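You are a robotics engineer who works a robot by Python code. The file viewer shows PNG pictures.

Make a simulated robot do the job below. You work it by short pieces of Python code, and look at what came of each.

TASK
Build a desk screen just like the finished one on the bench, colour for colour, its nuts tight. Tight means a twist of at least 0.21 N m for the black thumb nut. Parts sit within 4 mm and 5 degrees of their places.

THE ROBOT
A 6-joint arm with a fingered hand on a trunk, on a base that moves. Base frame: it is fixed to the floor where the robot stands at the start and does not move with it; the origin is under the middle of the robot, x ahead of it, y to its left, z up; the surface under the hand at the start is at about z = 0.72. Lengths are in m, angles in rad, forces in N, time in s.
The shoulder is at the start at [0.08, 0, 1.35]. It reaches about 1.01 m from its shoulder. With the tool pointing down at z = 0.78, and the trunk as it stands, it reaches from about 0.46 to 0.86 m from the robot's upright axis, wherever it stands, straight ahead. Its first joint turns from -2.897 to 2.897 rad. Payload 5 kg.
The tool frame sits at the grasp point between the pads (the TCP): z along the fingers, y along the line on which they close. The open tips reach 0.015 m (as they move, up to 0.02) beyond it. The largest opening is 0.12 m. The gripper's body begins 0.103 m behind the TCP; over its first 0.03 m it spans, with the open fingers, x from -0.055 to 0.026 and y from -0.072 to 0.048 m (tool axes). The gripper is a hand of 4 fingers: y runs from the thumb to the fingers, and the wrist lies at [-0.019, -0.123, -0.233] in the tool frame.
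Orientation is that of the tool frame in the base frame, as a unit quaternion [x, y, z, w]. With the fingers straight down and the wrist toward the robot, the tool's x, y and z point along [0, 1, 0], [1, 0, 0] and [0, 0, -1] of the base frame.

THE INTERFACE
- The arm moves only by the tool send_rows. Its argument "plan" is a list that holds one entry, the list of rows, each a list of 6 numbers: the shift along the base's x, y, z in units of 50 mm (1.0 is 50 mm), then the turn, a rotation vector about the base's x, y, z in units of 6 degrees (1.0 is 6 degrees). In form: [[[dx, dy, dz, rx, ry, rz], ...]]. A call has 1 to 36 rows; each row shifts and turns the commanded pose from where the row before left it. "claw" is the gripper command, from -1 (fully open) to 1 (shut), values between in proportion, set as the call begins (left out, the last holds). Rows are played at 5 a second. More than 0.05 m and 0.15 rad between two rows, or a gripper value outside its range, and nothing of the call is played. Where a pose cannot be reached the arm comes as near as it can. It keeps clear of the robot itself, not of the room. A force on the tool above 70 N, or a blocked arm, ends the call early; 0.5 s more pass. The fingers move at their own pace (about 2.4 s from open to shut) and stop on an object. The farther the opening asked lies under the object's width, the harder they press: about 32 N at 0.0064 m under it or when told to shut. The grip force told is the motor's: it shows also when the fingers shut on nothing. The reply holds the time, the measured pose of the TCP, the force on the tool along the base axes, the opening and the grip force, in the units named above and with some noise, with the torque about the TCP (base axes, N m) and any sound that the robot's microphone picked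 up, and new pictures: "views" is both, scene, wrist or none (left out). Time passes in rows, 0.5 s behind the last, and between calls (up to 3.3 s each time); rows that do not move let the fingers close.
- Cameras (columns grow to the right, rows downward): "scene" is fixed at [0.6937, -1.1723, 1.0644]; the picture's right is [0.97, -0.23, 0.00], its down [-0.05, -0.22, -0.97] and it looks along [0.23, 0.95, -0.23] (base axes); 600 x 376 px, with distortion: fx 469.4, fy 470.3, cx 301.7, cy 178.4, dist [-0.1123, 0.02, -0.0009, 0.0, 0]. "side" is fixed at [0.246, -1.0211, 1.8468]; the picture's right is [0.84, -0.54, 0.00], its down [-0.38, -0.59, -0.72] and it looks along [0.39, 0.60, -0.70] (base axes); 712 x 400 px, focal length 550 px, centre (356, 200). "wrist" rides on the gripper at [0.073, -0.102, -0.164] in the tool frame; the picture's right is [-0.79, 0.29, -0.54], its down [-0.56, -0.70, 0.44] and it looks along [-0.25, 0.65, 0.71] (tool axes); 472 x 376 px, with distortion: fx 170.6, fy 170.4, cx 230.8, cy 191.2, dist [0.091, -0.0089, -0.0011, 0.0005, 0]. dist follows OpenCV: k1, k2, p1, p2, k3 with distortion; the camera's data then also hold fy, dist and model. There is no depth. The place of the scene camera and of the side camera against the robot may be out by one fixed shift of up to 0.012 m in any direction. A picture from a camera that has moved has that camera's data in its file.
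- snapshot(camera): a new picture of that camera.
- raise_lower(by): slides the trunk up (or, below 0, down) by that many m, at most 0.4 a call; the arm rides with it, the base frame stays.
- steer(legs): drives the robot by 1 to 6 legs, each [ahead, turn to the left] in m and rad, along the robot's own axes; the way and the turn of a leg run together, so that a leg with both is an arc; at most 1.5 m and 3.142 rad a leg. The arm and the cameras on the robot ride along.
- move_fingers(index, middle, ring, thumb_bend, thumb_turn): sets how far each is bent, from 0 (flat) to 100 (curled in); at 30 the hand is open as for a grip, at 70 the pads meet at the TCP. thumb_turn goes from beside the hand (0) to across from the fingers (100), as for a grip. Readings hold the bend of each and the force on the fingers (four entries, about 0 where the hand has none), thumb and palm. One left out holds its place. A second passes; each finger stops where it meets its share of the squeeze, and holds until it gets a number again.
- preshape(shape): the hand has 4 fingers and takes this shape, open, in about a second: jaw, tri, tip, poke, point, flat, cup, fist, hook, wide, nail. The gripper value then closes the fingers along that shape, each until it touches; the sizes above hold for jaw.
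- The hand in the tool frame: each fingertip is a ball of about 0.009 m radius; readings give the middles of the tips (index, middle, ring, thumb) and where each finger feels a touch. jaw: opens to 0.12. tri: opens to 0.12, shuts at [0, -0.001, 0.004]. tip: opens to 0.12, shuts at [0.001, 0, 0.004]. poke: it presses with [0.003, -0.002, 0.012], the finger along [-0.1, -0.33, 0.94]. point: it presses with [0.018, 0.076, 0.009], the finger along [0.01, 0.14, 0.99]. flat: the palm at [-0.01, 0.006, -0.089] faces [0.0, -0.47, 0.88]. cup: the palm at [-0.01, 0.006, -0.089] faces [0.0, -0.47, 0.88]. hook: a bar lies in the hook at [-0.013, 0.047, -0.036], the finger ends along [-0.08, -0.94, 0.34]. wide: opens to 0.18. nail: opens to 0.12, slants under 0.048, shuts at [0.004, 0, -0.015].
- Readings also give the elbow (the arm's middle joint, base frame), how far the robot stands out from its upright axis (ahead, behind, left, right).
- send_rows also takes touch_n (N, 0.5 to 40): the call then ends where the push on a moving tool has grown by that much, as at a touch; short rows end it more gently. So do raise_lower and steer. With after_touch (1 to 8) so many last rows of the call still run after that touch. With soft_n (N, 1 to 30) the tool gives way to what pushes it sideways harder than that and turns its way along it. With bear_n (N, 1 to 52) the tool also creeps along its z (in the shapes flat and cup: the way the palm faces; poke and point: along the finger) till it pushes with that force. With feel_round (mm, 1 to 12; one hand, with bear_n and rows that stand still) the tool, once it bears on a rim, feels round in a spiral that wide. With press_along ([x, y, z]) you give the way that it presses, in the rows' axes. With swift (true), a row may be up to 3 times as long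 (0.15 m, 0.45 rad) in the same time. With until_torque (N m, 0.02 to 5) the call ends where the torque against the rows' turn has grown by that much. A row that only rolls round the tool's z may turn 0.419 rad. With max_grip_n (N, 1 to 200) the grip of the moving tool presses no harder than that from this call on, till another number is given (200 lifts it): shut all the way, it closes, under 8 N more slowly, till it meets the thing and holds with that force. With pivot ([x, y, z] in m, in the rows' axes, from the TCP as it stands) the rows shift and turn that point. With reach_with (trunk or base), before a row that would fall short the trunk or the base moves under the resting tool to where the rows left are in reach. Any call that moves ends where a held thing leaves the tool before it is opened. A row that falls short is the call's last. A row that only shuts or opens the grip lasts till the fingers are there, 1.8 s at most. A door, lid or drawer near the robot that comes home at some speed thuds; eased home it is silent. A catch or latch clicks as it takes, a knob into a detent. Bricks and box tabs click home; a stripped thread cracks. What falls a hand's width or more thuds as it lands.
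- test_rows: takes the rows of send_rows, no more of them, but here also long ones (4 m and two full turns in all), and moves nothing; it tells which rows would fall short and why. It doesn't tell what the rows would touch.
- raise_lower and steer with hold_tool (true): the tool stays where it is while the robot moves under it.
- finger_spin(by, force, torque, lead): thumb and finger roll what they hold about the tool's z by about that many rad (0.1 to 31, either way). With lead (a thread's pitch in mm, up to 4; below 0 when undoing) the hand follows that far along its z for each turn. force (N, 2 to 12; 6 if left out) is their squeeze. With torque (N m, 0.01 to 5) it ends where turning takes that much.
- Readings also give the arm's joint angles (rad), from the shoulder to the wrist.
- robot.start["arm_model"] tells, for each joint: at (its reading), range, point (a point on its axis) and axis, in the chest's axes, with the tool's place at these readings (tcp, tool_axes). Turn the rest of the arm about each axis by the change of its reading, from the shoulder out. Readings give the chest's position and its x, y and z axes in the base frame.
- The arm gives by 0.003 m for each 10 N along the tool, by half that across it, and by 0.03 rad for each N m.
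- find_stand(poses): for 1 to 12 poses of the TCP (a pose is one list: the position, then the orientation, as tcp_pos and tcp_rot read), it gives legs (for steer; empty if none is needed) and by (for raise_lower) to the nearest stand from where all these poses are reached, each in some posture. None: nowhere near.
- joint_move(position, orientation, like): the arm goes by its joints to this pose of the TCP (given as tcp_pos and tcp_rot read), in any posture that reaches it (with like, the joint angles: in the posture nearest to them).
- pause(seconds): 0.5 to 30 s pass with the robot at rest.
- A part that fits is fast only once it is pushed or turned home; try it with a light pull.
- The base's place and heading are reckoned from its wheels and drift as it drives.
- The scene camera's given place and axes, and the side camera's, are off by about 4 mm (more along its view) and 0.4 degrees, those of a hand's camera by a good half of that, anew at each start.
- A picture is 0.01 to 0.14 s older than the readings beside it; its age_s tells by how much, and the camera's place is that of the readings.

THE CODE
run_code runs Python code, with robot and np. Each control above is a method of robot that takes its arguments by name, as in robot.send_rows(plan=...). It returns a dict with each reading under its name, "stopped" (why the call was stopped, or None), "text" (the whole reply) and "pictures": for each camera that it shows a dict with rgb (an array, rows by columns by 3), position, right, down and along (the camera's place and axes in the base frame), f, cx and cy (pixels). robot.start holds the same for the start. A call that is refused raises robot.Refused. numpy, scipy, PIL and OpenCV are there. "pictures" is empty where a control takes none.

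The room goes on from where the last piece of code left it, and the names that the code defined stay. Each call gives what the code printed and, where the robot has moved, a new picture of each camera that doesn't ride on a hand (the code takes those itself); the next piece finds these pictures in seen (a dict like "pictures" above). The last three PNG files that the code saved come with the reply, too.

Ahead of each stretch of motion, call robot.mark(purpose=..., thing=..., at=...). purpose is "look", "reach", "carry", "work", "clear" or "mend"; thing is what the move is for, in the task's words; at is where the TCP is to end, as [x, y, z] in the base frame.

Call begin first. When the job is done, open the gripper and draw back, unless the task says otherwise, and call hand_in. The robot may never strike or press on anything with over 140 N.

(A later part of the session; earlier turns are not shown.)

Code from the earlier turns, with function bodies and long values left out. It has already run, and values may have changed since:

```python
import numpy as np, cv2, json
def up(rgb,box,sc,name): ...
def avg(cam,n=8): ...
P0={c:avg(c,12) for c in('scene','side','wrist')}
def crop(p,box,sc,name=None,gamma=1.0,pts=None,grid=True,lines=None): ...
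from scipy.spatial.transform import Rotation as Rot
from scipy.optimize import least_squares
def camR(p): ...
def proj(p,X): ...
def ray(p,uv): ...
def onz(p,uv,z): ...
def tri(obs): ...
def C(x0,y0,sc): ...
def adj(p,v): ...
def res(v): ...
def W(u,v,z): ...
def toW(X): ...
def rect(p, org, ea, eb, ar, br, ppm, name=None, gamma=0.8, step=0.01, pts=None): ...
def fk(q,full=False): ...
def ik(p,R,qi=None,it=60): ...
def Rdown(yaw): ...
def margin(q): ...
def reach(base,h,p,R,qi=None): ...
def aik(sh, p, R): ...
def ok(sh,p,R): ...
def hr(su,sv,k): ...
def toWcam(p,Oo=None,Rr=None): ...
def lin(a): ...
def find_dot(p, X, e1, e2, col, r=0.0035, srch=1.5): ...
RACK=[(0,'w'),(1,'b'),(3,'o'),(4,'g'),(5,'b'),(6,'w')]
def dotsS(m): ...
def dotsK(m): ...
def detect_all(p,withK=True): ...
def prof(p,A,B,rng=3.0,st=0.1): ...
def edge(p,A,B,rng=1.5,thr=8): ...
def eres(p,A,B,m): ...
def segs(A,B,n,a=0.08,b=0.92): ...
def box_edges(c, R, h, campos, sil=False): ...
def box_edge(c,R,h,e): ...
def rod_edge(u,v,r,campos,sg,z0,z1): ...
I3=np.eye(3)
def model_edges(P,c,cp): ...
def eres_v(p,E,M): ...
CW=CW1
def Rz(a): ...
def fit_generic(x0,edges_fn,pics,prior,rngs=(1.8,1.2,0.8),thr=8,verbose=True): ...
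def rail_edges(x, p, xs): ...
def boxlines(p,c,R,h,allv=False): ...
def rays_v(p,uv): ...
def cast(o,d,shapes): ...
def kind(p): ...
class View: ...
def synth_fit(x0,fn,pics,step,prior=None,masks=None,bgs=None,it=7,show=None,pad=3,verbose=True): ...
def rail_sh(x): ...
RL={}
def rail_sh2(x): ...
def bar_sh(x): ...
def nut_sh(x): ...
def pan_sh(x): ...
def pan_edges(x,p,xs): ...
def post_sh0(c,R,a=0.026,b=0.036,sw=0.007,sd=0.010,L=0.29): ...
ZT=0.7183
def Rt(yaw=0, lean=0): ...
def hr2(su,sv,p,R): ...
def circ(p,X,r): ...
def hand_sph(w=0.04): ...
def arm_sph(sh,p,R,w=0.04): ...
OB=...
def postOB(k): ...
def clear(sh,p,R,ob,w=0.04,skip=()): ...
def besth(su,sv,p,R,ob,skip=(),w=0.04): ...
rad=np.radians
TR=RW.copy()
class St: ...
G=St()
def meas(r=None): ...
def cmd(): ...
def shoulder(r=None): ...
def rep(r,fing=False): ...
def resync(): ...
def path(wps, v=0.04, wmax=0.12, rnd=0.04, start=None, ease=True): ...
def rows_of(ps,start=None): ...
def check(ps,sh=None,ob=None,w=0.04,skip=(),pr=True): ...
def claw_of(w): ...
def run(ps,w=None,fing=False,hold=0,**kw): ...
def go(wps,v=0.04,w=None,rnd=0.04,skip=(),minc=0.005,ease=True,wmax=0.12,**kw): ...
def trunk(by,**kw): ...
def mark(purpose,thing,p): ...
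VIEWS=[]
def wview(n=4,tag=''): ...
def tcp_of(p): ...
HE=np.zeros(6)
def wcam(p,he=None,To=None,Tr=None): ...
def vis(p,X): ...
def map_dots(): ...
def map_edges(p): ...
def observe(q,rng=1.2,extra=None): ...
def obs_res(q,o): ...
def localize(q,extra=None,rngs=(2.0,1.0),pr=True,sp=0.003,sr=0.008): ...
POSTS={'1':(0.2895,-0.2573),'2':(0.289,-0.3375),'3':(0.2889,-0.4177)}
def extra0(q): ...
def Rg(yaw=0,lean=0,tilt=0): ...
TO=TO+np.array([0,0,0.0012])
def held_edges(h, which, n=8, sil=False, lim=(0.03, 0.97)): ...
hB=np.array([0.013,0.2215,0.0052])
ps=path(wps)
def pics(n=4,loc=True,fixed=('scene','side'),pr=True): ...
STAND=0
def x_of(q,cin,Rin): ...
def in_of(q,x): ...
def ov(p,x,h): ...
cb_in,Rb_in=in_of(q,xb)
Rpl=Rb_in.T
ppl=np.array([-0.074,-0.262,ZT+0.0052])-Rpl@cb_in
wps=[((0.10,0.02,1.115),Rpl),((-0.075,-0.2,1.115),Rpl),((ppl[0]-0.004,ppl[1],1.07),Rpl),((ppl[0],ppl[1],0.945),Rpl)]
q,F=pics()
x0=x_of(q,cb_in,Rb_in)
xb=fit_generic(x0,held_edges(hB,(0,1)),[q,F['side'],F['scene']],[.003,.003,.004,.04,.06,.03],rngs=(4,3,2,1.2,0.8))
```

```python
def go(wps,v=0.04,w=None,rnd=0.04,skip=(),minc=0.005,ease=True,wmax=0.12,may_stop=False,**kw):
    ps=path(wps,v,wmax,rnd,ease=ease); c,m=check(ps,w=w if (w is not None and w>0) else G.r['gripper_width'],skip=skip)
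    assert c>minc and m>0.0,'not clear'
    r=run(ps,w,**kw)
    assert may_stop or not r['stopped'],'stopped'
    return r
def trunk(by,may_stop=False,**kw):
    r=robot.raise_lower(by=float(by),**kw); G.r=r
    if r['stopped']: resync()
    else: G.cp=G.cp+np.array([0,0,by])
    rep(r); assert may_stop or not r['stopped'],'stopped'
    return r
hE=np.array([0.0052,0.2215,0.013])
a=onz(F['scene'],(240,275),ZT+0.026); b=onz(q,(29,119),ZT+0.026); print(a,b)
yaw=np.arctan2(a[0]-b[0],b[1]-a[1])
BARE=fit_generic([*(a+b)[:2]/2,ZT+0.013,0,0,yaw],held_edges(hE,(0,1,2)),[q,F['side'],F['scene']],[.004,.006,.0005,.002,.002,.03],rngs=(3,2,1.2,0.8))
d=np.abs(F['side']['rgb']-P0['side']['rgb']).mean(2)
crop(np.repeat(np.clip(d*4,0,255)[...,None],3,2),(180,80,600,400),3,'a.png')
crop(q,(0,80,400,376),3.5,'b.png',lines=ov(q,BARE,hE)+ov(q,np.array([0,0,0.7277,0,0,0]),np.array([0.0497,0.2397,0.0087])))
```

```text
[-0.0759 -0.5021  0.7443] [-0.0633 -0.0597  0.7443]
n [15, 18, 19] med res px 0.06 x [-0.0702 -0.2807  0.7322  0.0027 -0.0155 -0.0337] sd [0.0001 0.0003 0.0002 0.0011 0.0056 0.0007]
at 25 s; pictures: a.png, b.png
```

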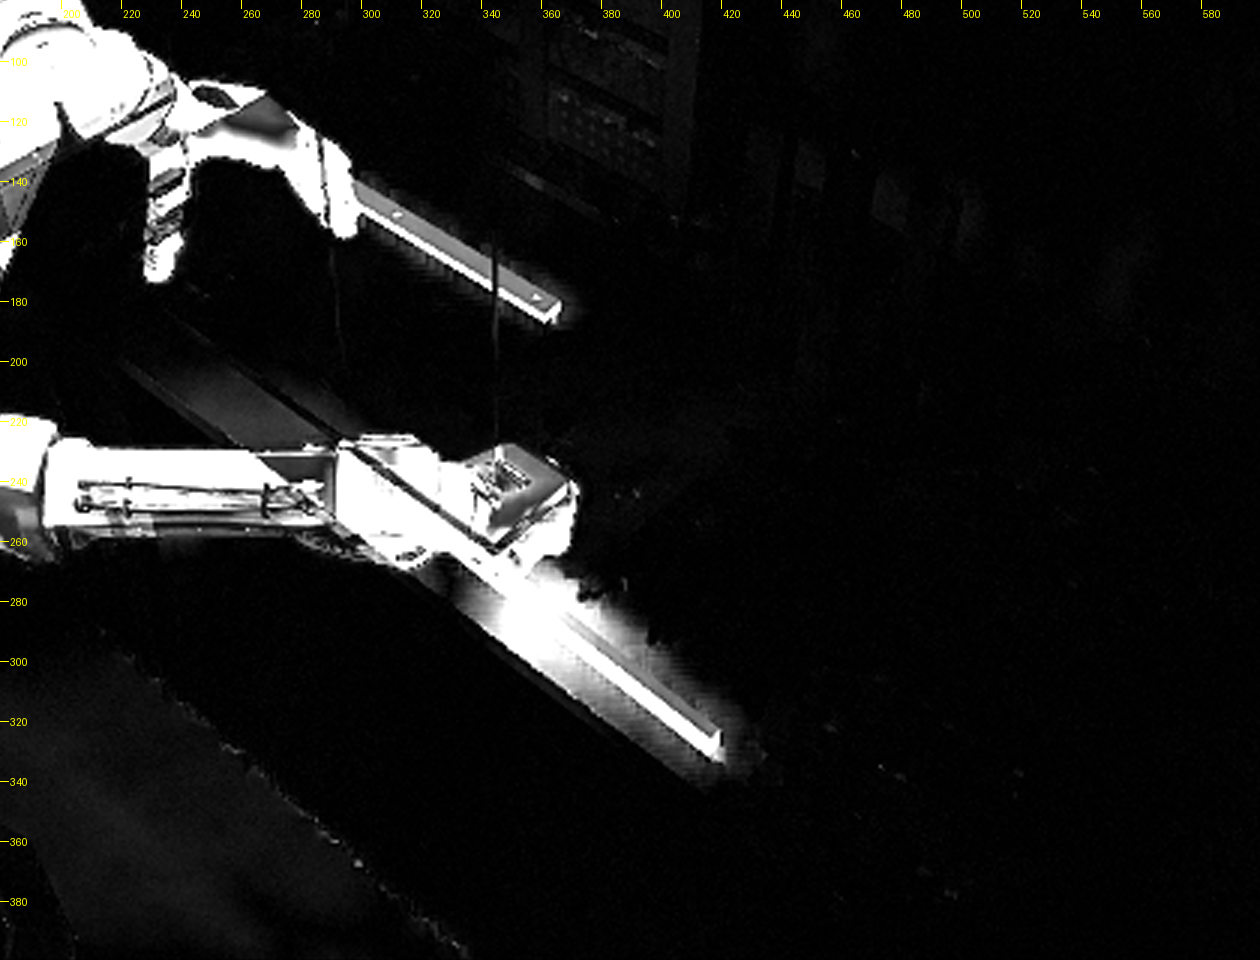

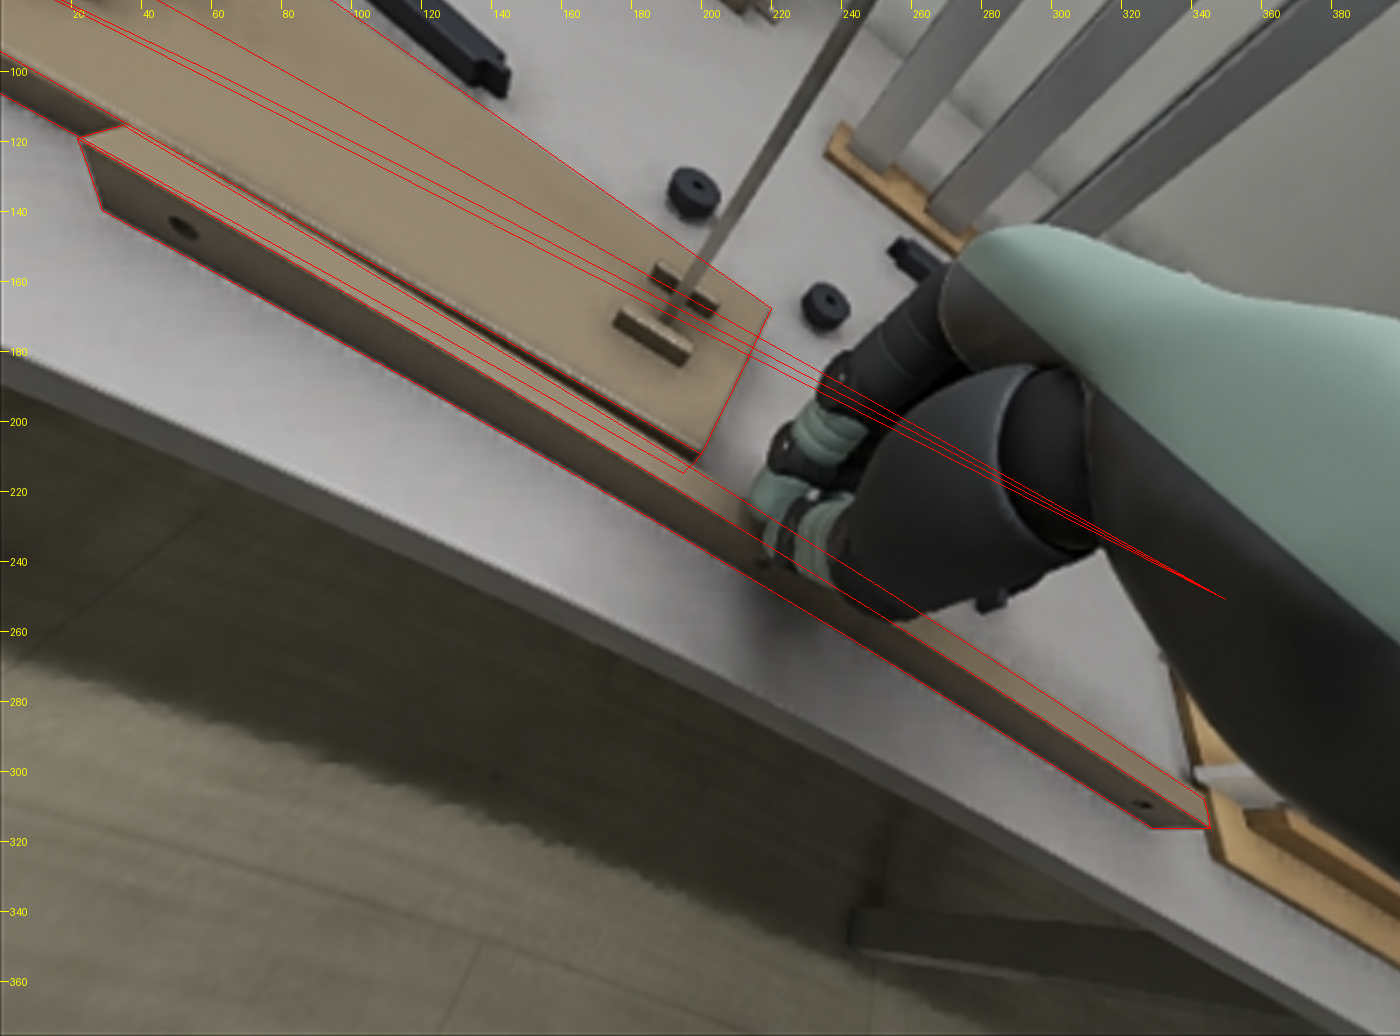

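```python
OB['bar']=((-0.0702,-0.2807,0.7315),(0.012,0.222,0.013))
def basepose():
    x,y,h=G.r['robot x, y, heading']; p=TR.T@(np.array([x,y,0])-TO); return np.array([p[0],p[1],h-np.arctan2(TR[1,0],TR[0,0])])
def arc_end(b,L,a):
    ch=L*np.sinc(a/2/np.pi); return np.array([b[0]+ch*np.cos(b[2]+a/2),b[1]+ch*np.sin(b[2]+a/2),b[2]+a])
def sh_of(b): return b[:2]+0.0805*np.array([np.cos(b[2]),np.sin(b[2])])
b0=basepose(); print(b0,sh_of(b0),shoulder())
so=least_squares(lambda x:sh_of(arc_end(b0,*x))-[-0.492,0.04],[0.15,-0.5]); leg=so.x; print(leg,arc_end(b0,*leg))
RP=Rt(0,rad(52))
wps=[((-0.08,-0.30,0.86),Rt(0,0)),((-0.085,-0.33,1.05),Rt(0,rad(15))),((0.0,-0.33,1.09),Rt(0,rad(35))),((0.10,-0.29,1.08),RP)]
ps=path(wps); check(ps,w=0.05,skip=['bar'])
for t in np.linspace(0,1,5): print(clear((*sh_of(arc_end(b0,*(leg*t))),shoulder()[2]),*wps[-1],OB,0.05))
print(robot.test_rows(plan=[rows_of(ps)])['text'])
```

```text
[-0.6774  0.1816 -0.2588] [-0.5996  0.161 ] [-0.598   0.1588  1.3315]
[ 0.1573 -0.5871] [-0.5454  0.1003 -0.8459]
rows 15 clear 0.056 rodR/19 at row 0; joint margin 0.34 at row 7
(np.float64(0.07631355373648502), np.float64(0.42664296158794923), 'rodR/16')
(np.float64(0.07631355373648502), np.float64(0.5046960098231238), 'rodR/16')
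(np.float64(0.07631355373648502), np.float64(0.5706093334688208), 'rodR/16')
(np.float64(0.07631355373648502), np.float64(0.6261530114429861), 'rodR/16')
(np.float64(0.07631355373648502), np.float64(0.5603089518171835), 'rodR/16')
every row is in reach
fingertips at the last pose, as now bent (base frame): [[0.874, -0.251, 1.07], [0.878, -0.264, 1.088], [0.856, -0.216, 1.155], [0.867, -0.259, 1.079]]
at 25 s; pictures: scene, side
```

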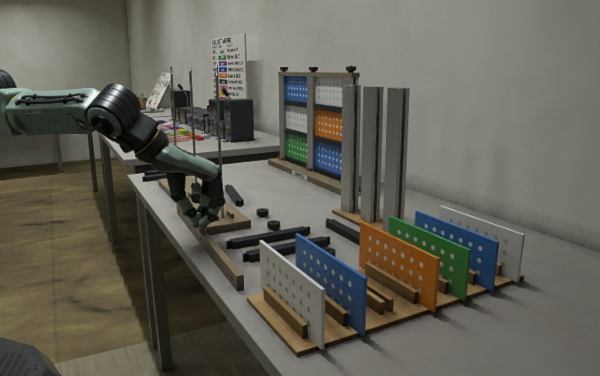

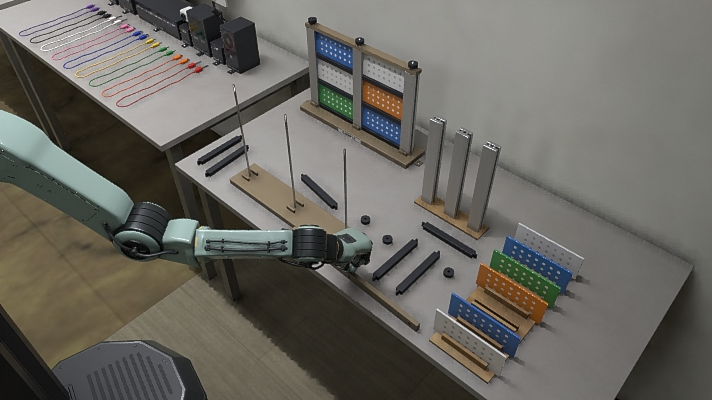

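```python
mark('reach','post',(0.289,-0.25,0.984))
go(wps,w=0.05,skip=['bar'],fing=True)
q,F=pics(); crop(q,(0,0,472,376),2.5,'a.png')
r=robot.steer(legs=[[float(leg[0]),float(leg[1])]],hold_tool=True); G.r=r; rep(r); print(r['text'])
print(basepose(),shoulder())
STAND=1
pw=wview(); q=wcam(pw); print(q['tp']); crop(q,(0,0,472,376),2.5,'b.png',pts=proj(q,np.array([x for x,_ in map_dots()])[vis(q,np.array([x for x,_ in map_dots()]))]))
```

```text
rows 15 clear 0.056 rodR/19 at row 0; joint margin 0.34 at row 7
t 28.6 stop None | tcp [ 0.1014 -0.2924  1.0812] err mm [ 1.4 -2.4  1.2] mrad [-1.8  0.2 -1.1] | F [ 0.1  0.2 -0.4] T [-0.03 -0.04  0.  ] w 0.0492 g 0.0 h 1.331
   bend [53.0, 53.0, 95.0, 55.0, 100.0] ff [0.0, 0.0, 0.0, 0.0, 0.0, 0.0] tips [[0.0107, 0.034, 0.0039], [-0.0111, 0.0338, 0.0044], [-0.0322, -0.008, -0.0653], [-0.0001, -0.0352, 0.0031]]
   >> joints allow a turn about the tool's z of: [1.571, -1.047]
loc: dots 38 edges 2 shift mm [-1.   1.5  2.1] rot mrad [ 0.5 -3.   0.6] sd [1.5 1.4 2.1 4.3 2.1 2.3] med 0.33
t 34.1 stop None | tcp [ 0.1017 -0.3048  1.0797] err mm [  1.7 -14.8  -0.3] mrad [-3.1  0.4 -4.3] | F [-0.  -0.1  0.9] T [-0.02  0.01  0.02] w 0.0492 g 0.0 h 1.332
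t: 34.1
tcp_pos: [0.8766, -0.2683, 1.0809]
tcp_rot: [0.549, 0.711, -0.269, 0.348]
wrist_force: [0.0, -0.1, 0.9]
ft_torque: [-0.02, 0.01, 0.02]
gripper_width: 0.0492
finger_force: 0.0
shape: tri
bend: [53.0, 53.0, 95.0, 55.0, 100.0]
finger forces: [0.1, 0.1, 0.0, 0.1, 0.0, 0.0]
fingertips: [[0.0107, 0.034, 0.0039], [-0.0111, 0.0338, 0.0044], [-0.0322, -0.008, -0.0653], [-0.0001, -0.0352, 0.0031]]
joint angles: [-0.518, 0.552, 0.0, 1.881, -0.412, -1.44, -0.829]
elbow: [0.4639, -0.1113, 1.0091]
trunk travel left (down, up): [-0.612, 0.228]
robot x, y, heading: [0.1524, -0.0448, -0.602]
stands out: [0.772, 0.296, 0.338, 0.338]
chest position: [0.1528, -0.0459, 1.333]
chest axes: [[0.8262, -0.5633, 0.0], [0.5633, 0.8262, -0.0001], [0.0001, 0.0001, 1.0]]
[-0.5408  0.0973 -0.8618] [-0.4884  0.0357  1.3318]
[ 0.0991 -0.3037  1.0812]
at 34 s; pictures: scene, side, a.png, b.png
```

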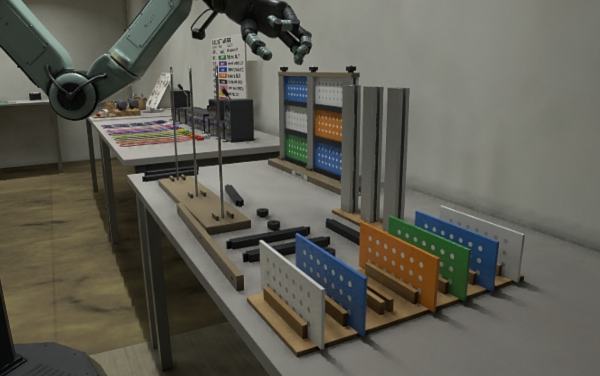

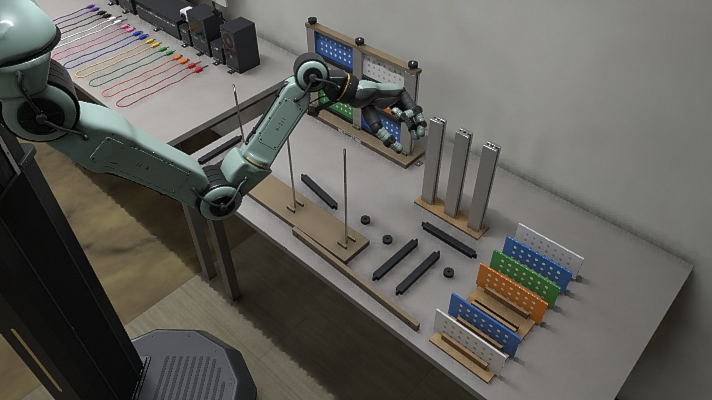

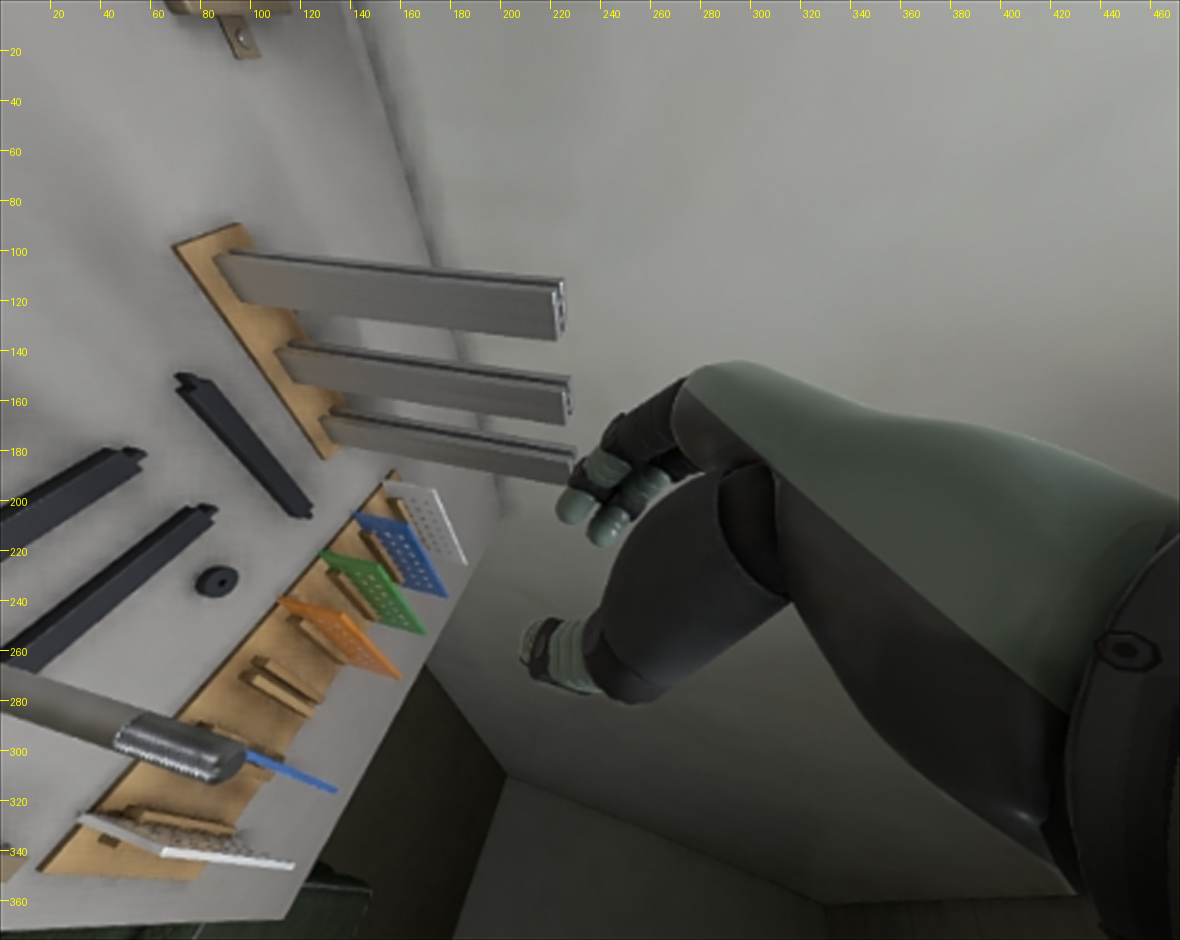

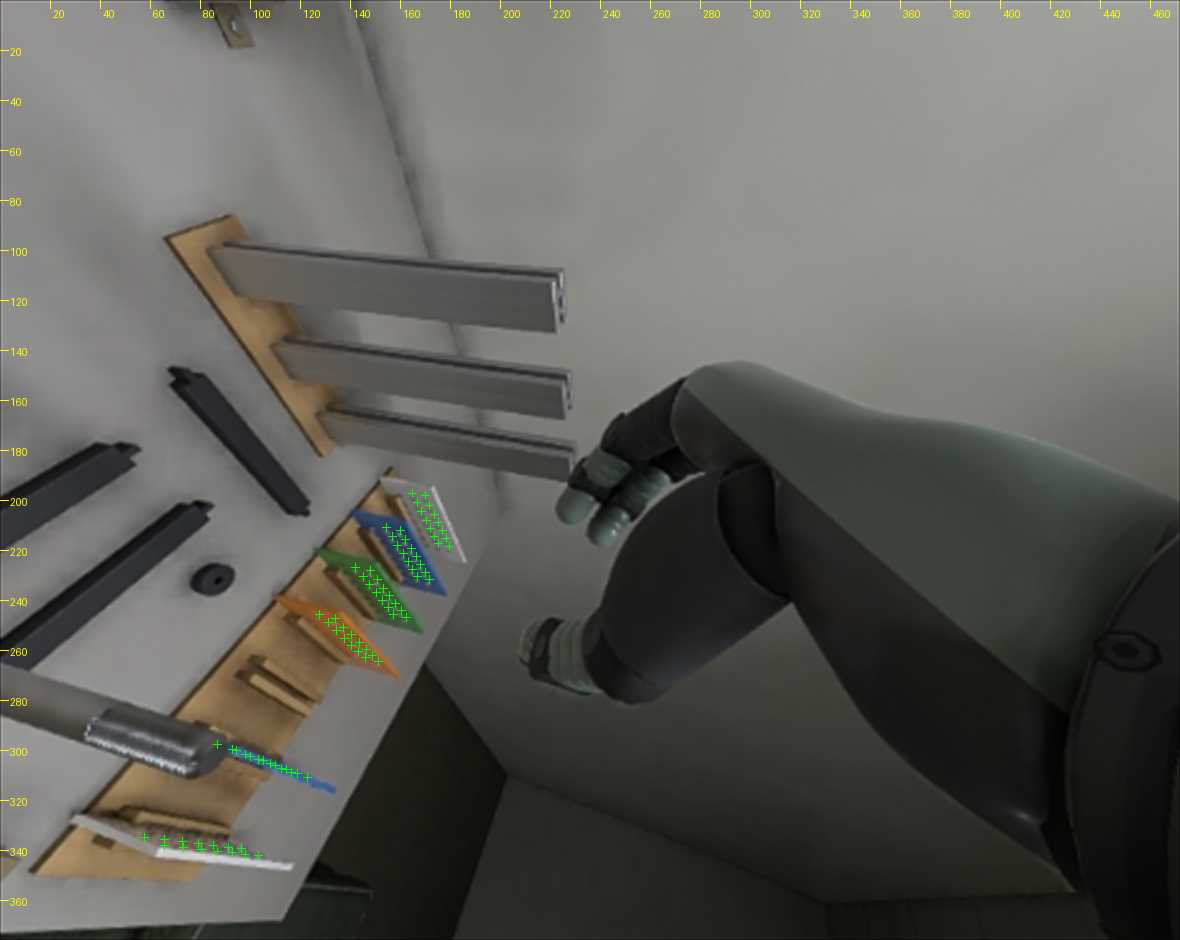

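```python
resync()
PLACED={}   # name -> (centre,R,half)
hP=np.array([0.0127,0.0178,0.1455])
MAPB={'P'+k:(np.array([u,v,1.014-0.1455]),I3,hP,(2,0,1)) for k,(u,v) in POSTS.items()}
MAPB['bar']=(BARE[:3],Rz(BARE[5]),hE,(1,))
for k in('mid','r1','r2','far'): MAPB[k]=(np.array([*RL[k][:2],ZT+0.0075]),Rz(RL[k][2]),np.array([0.0095,0.0805,0.0075]),(1,))
for k,col in RACK: MAPB['pan%d'%k]=(np.array([-0.0517+0.06*k,-0.6185,0.7663]),I3,np.array([0.0025,0.0897,0.0397]),(1,2))
_me=map_edges
def map_edges(p):
    E=list(_me(p))
    for k,(c,R,h,wh) in MAPB.items():
        for e in box_edges(c,R,h,p['position'],sil=True):
            if e[0] not in wh: continue
            if e[0]<2 and e[2]==-1 and k[0] in'Pp': continue
            n=1 if h[e[0]]<0.03 else 2 if h[e[0]]<0.06 else 5
            E+=segs(*box_edge(c,R,h,e),n,*((0.15,0.85) if n<3 else(0.05,0.95)))
    E=np.array(E)
    # drop edges hidden by known boxes
    m=E.mean(1); d=m-p['position']; hid=np.zeros(len(E),bool)
    for k,(c,R,h,wh) in MAPB.items():
        ol=R.T@(p['position']-c); dl=d@R; hh=h-2e-4
        t1=(-hh-ol)/dl; t2=(hh-ol)/dl; tn=np.minimum(t1,t2).max(1); tf=np.maximum(t1,t2).min(1); hid|=(tn<tf)&(tn>0)&(tn<0.99)
    return E[~hid]
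q,o=localize(wcam(pw),rngs=(3,2,1,0.8),sp=0.01,sr=0.02); VIEWS.append((dict(pw,rgb=None),o,1))
TS={0:np.zeros(6),1:np.zeros(6)}; TO0=TO.copy(); TR0=TR.copy()
def T_of(x): return TO0+TR0@x[:3],TR0@Rot.from_rotvec(x[3:]).as_matrix()
def calib(pr=True):
    global HE,TO,TR
    ks=sorted(TS); n=len(VIEWS)
    # reduce each view to a pose with its information matrix
    red=[]
    for p,o,st in VIEWS:
        if 'red' not in o:
            q_=wcam(p,HE,*T_of(TS[st]))
            so=least_squares(lambda x:np.r_[obs_res(adj(q_,x),o),x[:3]/0.02,x[3:]/0.04],np.zeros(6),loss='cauchy',x_scale=0.001)
            Cv=np.linalg.inv(so.jac.T@so.jac)*2+np.diag([0.0004**2]*3+[0.001**2]*3); qq=adj(q_,so.x)
            o['red']=(qq['position'],camR(qq),np.linalg.cholesky(np.linalg.inv(Cv)).T)
        red.append(o['red'])
    def f(x,det=False):
        r=[]; dd=[]
        for (p,o,st),(pos,R,Lw) in zip(VIEWS,red):
            i=6+6*ks.index(st); q_=wcam(p,x[:6],*T_of(x[i:i+6]))
            d=np.r_[q_['position']-pos,Rot.from_matrix(camR(q_).T@R).as_rotvec()]; r.append(Lw@d); dd.append(d)
        if det: return np.array(dd),np.array([np.linalg.norm(a) for a in r])
        r+=[x[:3]/0.0025,x[3:6]/0.004]
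        for j in range(len(ks)):
            y=x[6+6*j:12+6*j]; r+=[y/np.array([.03,.03,.0007,.0007,.0007,.05])]
        return np.concatenate(r)
    so=least_squares(f,np.r_[HE,np.concatenate([TS[k] for k in ks])],loss='soft_l1',x_scale=0.001); x=so.x
    HE=x[:6]
    for j,k in enumerate(ks): TS[k]=x[6+6*j:12+6*j]
    TO,TR=T_of(TS[STAND])
    if pr:
        sd=np.sqrt(np.diag(np.linalg.inv(so.jac.T@so.jac)))
        print('HE',np.round(HE*1e3,1),'sd',np.round(sd[:6]*1e3,1)); print('T',STAND,np.round(TS[STAND]*1e3,1),'sd',np.round(sd[-6:]*1e3,1),'chi',np.round(f(x,True)[1],1))
calib(); print(TS[0]*1e3); print(meas()[0],shoulder())
crop(q,(0,70,300,376),4,'a.png',pts=o['M'])
```

```text
code22:19: RuntimeWarning: invalid value encountered in cast
  i=np.clip(np.round(uv).astype(int),0,[Wd-1,H-1]); ok_&=~HM[i[:,1],i[:,0]]
loc: dots 43 edges 91 shift mm [-1.7  6.2 -0.8] rot mrad [-4.5 -2.9  7.7] sd [0.8 0.4 0.7 1.3 1.2 0.9] med 0.47
HE [-1.3  2.  -0.1 -3.6 -1.9 -1.5] sd [0.9 2.1 0.7 1.1 0.8 1.1]
T 1 [ 3.7 -6.5  0.3  0.   0.1 -4. ] sd [2.3 1.2 0.7 0.7 0.7 2.1] chi [1.9 1.5 1.9 3.2 2.3 1.8 1.2 1.5]
[ 3.6308 -2.214  -0.0491  0.04   -0.349   1.2942]
[ 0.0992 -0.2979  1.0794] [-0.4924  0.0402  1.3314]
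at 34 s; pictures: a.png
```

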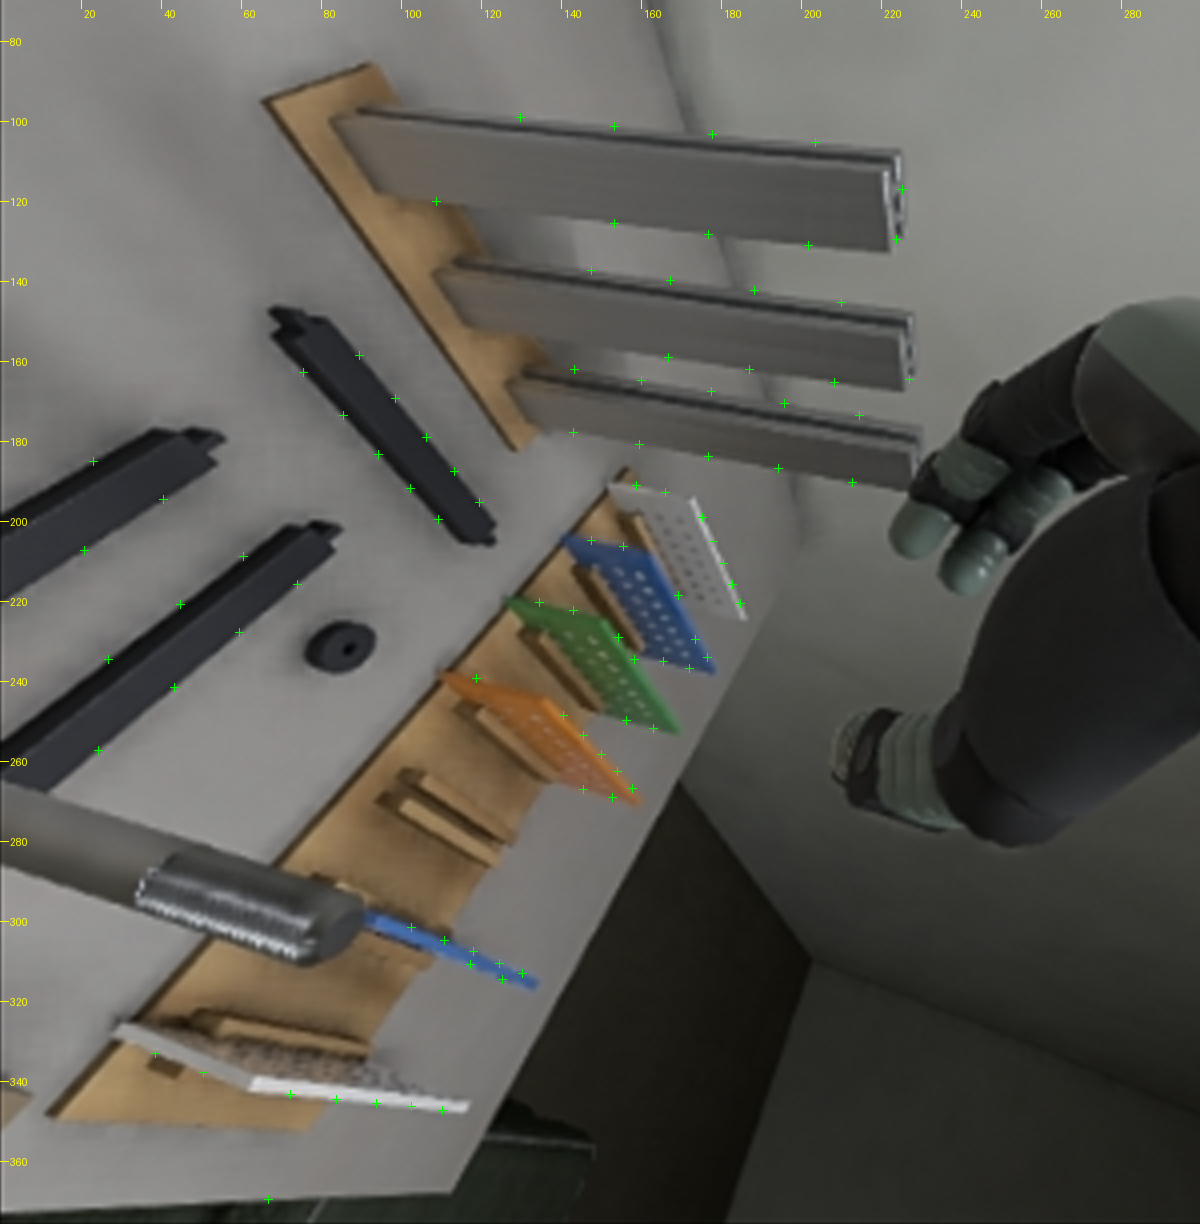

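```python
import inspect
_calib_src='''
def calib(pr=True):
    global HE,TO,TR
    ks=sorted(TS); red=[]
    for p,o,st in VIEWS:
        if 'red' not in o:
            q_=wcam(p,HE,*T_of(TS[st]))
            so=least_squares(lambda x:np.r_[obs_res(adj(q_,x),o),x[:3]/0.02,x[3:]/0.04],np.zeros(6),loss='cauchy',x_scale=0.001)
            Cv=np.linalg.inv(so.jac.T@so.jac)*2+np.diag([0.0004**2]*3+[0.001**2]*3); qq=adj(q_,so.x)
            o['red']=(qq['position'],camR(qq),np.linalg.cholesky(np.linalg.inv(Cv)).T)
        red.append(o['red'])
    def f(x,det=False):
        r=[]; dd=[]
        for (p,o,st),(pos,R,Lw) in zip(VIEWS,red):
            i=6+6*ks.index(st); q_=wcam(p,x[:6],*T_of(x[i:i+6]))
            d=np.r_[q_['position']-pos,Rot.from_matrix(camR(q_).T@R).as_rotvec()]; r.append(Lw@d); dd.append(d)
        if det: return np.array(dd),np.array([np.linalg.norm(a) for a in r])
        r+=[x[:3]/0.0025,x[3:6]/0.004,x[6:8]/0.0008]
        for j in range(len(ks)):
            y=x[6+6*j:12+6*j]; r+=[y/np.array([.03,.03,.0007,.0007,.0007,.05])]
        return np.concatenate(r)
    so=least_squares(f,np.r_[HE,np.concatenate([TS[k] for k in ks])],loss='soft_l1',x_scale=0.001); x=so.x
    HE=x[:6]
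    for j,k in enumerate(ks): TS[k]=x[6+6*j:12+6*j]
    TO,TR=T_of(TS[STAND])
    if pr: print('HE',np.round(HE*1e3,1),'T',STAND,np.round(TS[STAND]*1e3,1),'chi',np.round(f(x,True)[1][-6:],1))
'''
exec(_calib_src); calib()
import warnings; warnings.filterwarnings('ignore')
GP=0.033
def post_tcp(u,v,ztop): return np.array([u+0.0007,v+0.007,ztop-GP])
pg=post_tcp(*POSTS['1'],1.014)
go([(pg+[-0.03,-0.005,0.09],RP),(pg+[0,0,0.06],RP),(pg+[0,0,0.012],RP)],skip=['P1'],rnd=0.03,v=0.035)
q,F=pics(); calib(); q=dict(q,tp=wcam(VIEWS[-1][0])['tp']); print(q['tp'],pg)
def tipsW(q): return q['tp']+np.array(G.r['fingertips'])@q['tR'].T
tips=tipsW(q); print(tips)
crop(q,(20,110,320,330),4.5,'a.png',lines=[circ(q,t,0.009) for t in tips]+boxlines(q,*MAPB['P1'][:3]))
p=F['scene']; crop(p,(300,40,400,120),12,'b.png',0.7,lines=[circ(p,t,0.009) for t in tips])
p=F['side']; crop(p,(395,75,475,150),12,'c.png',0.7,lines=[circ(p,t,0.009) for t in tips])
```

```text
HE [-0.5 -0.8 -0.4 -3.  -1.7 -1. ] T 1 [ 1.  -5.6  0.1  0.1  0.1 -4.7] chi [1.9 3.3 2.4 2.3 1.3 1.5]
rows 9 clear 0.007 rodM/34 at row 8; joint margin 0.32 at row 8
t 36.3 stop None | tcp [ 0.2902 -0.248   0.9939] err mm [0.  2.3 0.9] mrad [-1.3  0.7 -1.5] | F [ 0.2  1.1 -0. ] T [ 0.04 -0.    0.03] w 0.0492 g 0.1 h 1.332
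   >> joints allow a turn about the tool's z of: [0.873, -0.873]
loc: dots 3 edges 58 shift mm [ 0.7 -0.6 -0.4] rot mrad [ 0.3 -0.8 -3.3] sd [0.7 0.9 1.8 3.3 2.1 0.7] med 0.73
HE [-0.4 -0.8 -0.4 -3.1 -1.6 -1. ] T 1 [ 0.2 -5.7  0.2  0.1  0.1 -2.6] chi [3.3 2.4 2.2 1.4 2.1 1.1]
[ 0.2882 -0.2484  0.9961] [ 0.2902 -0.2503  0.981 ]
[[ 0.3223 -0.245   0.9853]
 [ 0.322  -0.2587  1.0022]
 [ 0.2803 -0.2166  1.0616]
 [ 0.253  -0.2508  0.9943]]
at 36 s; pictures: scene, side, a.png, b.png, c.png
```

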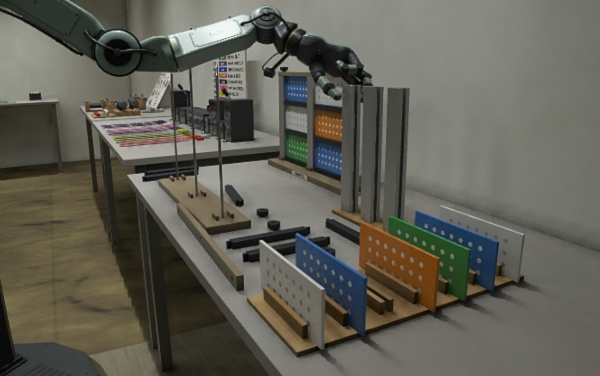

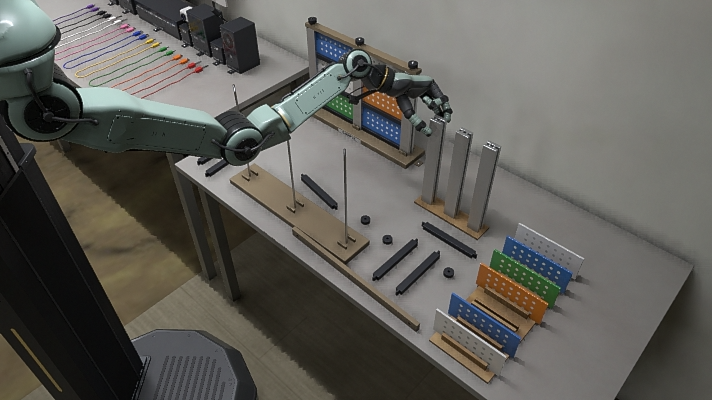

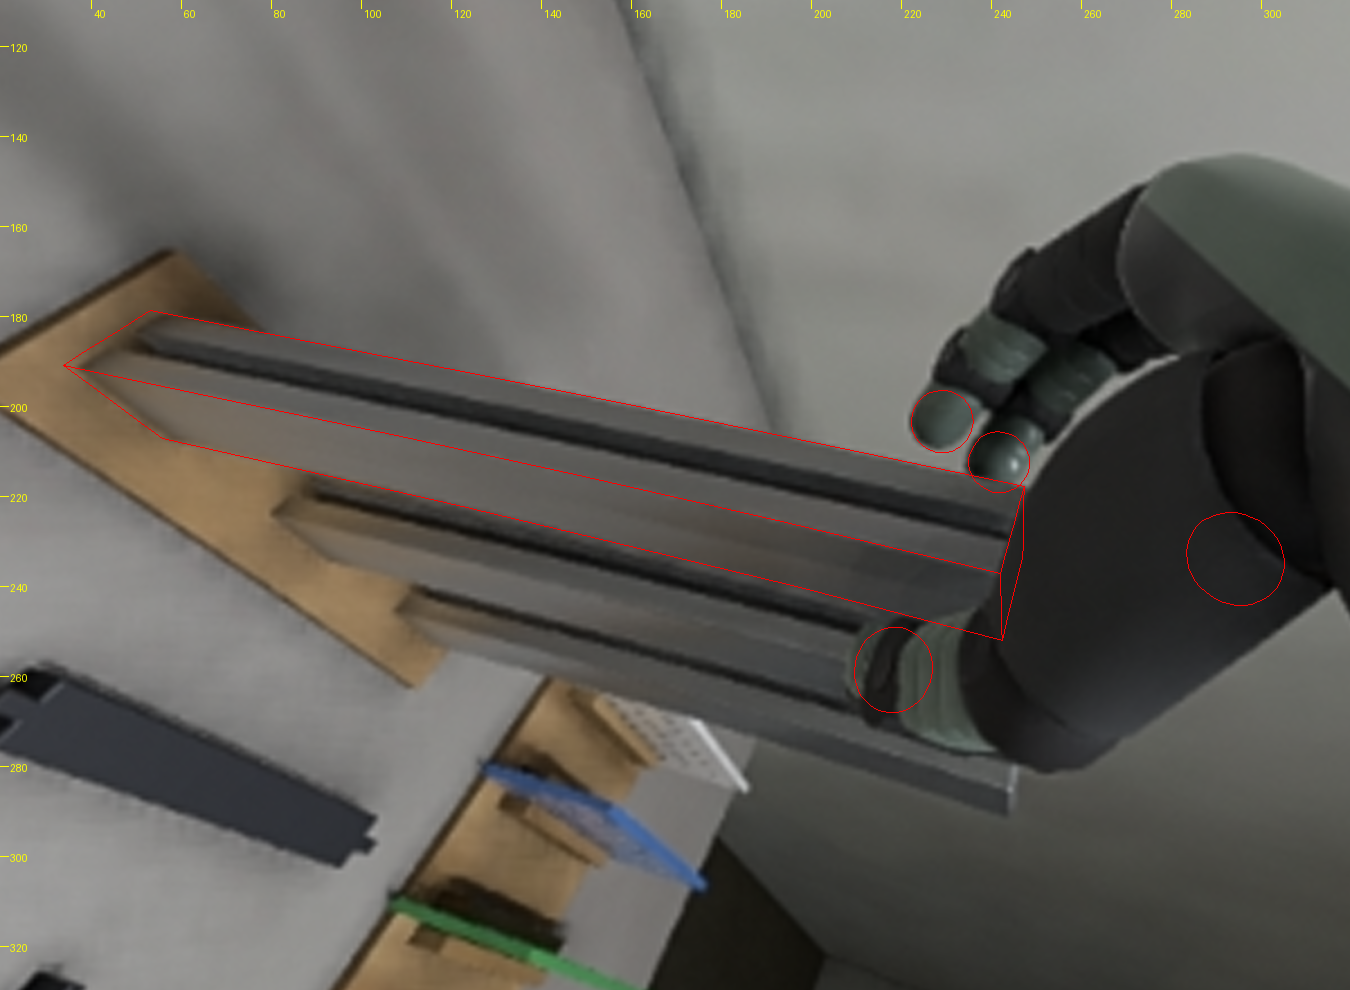

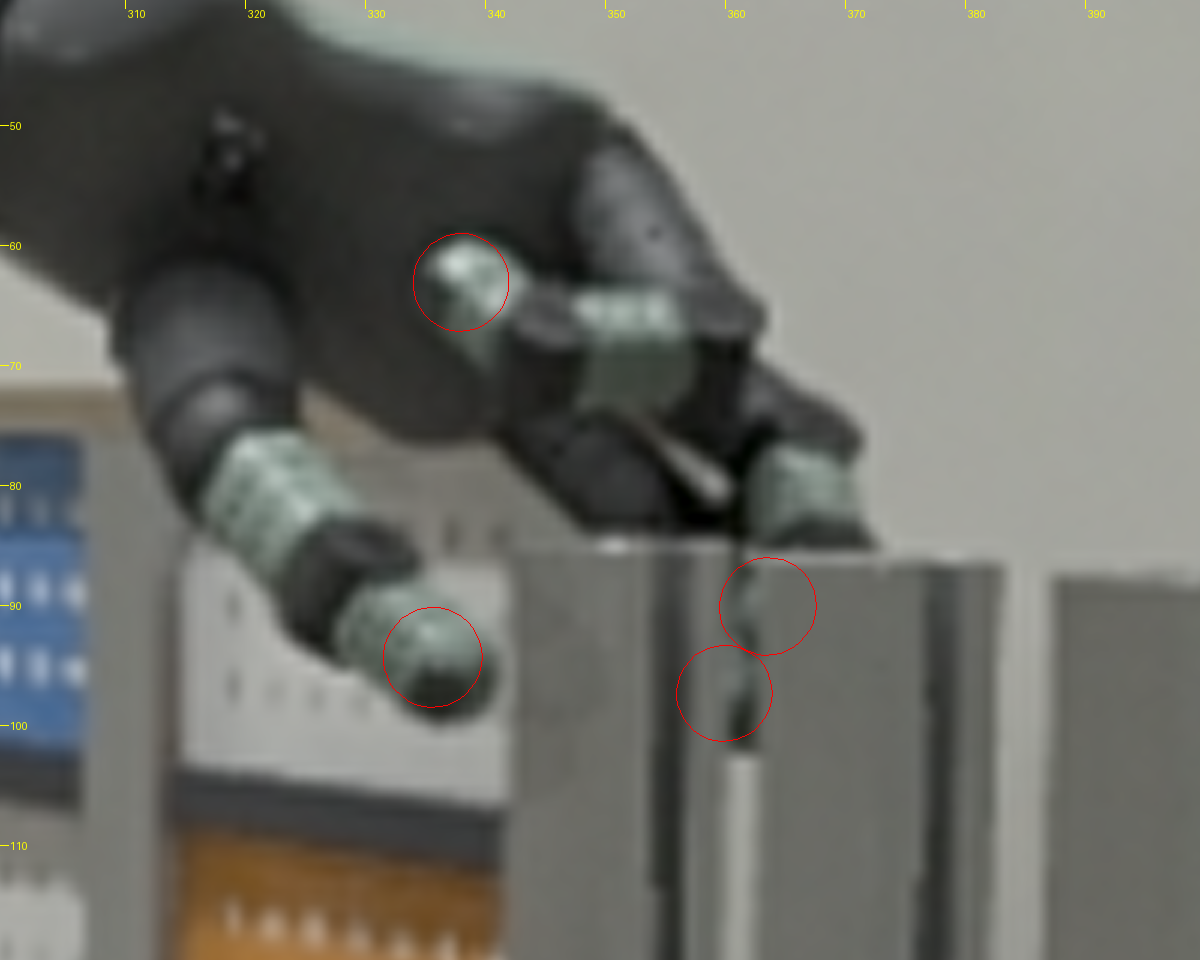

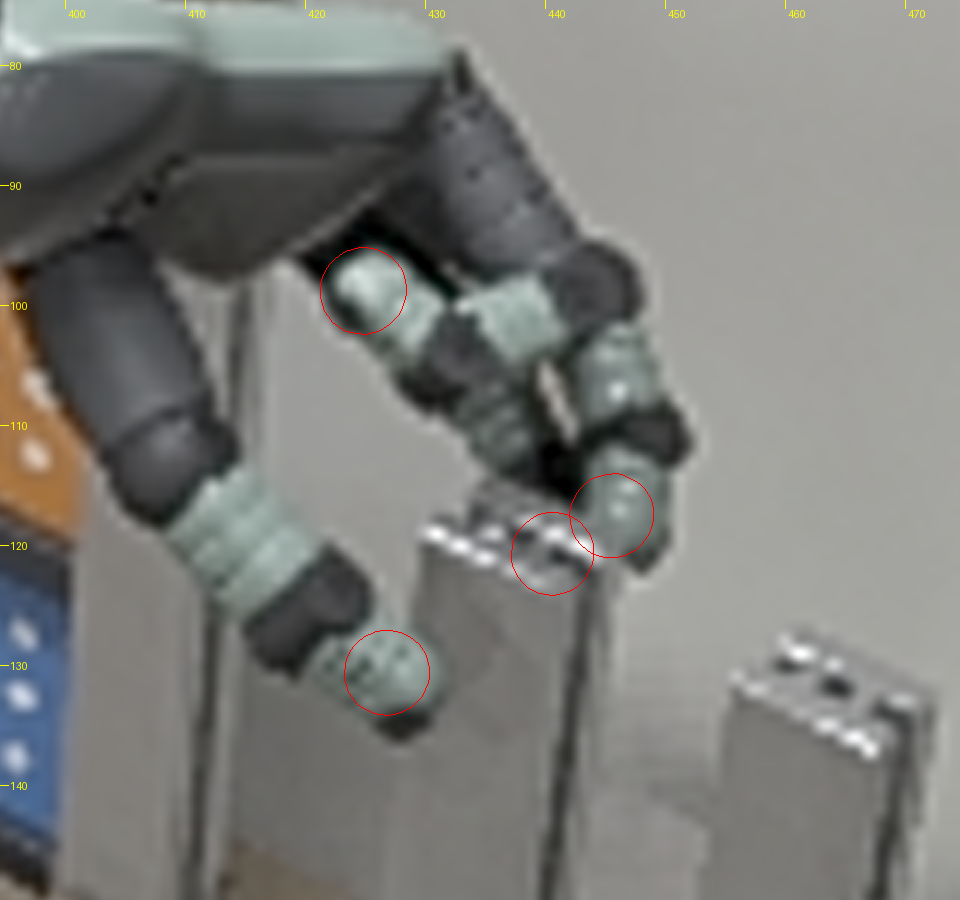

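```python
sh=shoulder()
for dh in(0,0.04,0.08,0.1,0.12,0.14): print(dh,clear(sh+[0,0,dh],pg,RP,OB,0.05,skip=['P1']))
def trunk_hold(by):
    r=robot.raise_lower(by=float(by),hold_tool=True); G.r=r
    if r['stopped']: resync()
    return rep(r)
def now():
    p=robot.snapshot(camera='wrist')['pictures']['wrist']; q=wcam(p); return q['tp'],q['tR']
trunk_hold(0.09)
p,R=now(); print(p,cmd()[0])
```

```text
0 (np.float64(0.0034423906498311715), np.float64(0.31517350537641114), 'rodM/34')
0.04 (np.float64(0.01719249351722687), np.float64(0.27945002377774875), 'rodM/33')
0.08 (np.float64(0.03442219078719969), np.float64(0.231220411631865), 'rodM/33')
0.1 (np.float64(0.04516012271119214), np.float64(0.199911427044206), 'rodM/33')
0.12 (np.float64(0.05795806813400025), np.float64(0.16039828517572727), 'rodM/33')
0.14 (np.float64(0.058266414948181064), np.float64(0.10391372738259147), 'P2/26')
t 38.2 stop None | tcp [ 0.2904 -0.2487  0.993 ] err mm [-0.1  2.2  0.2] mrad [-0.2 -0.7 -0.8] | F [ 0.7  0.  -0.5] T [ 0.02  0.05 -0.02] w 0.0492 g 0.0 h 1.419
[ 0.2878 -0.2479  0.9942] [ 0.2905 -0.2509  0.9929]
at 38 s; pictures: scene, side
```

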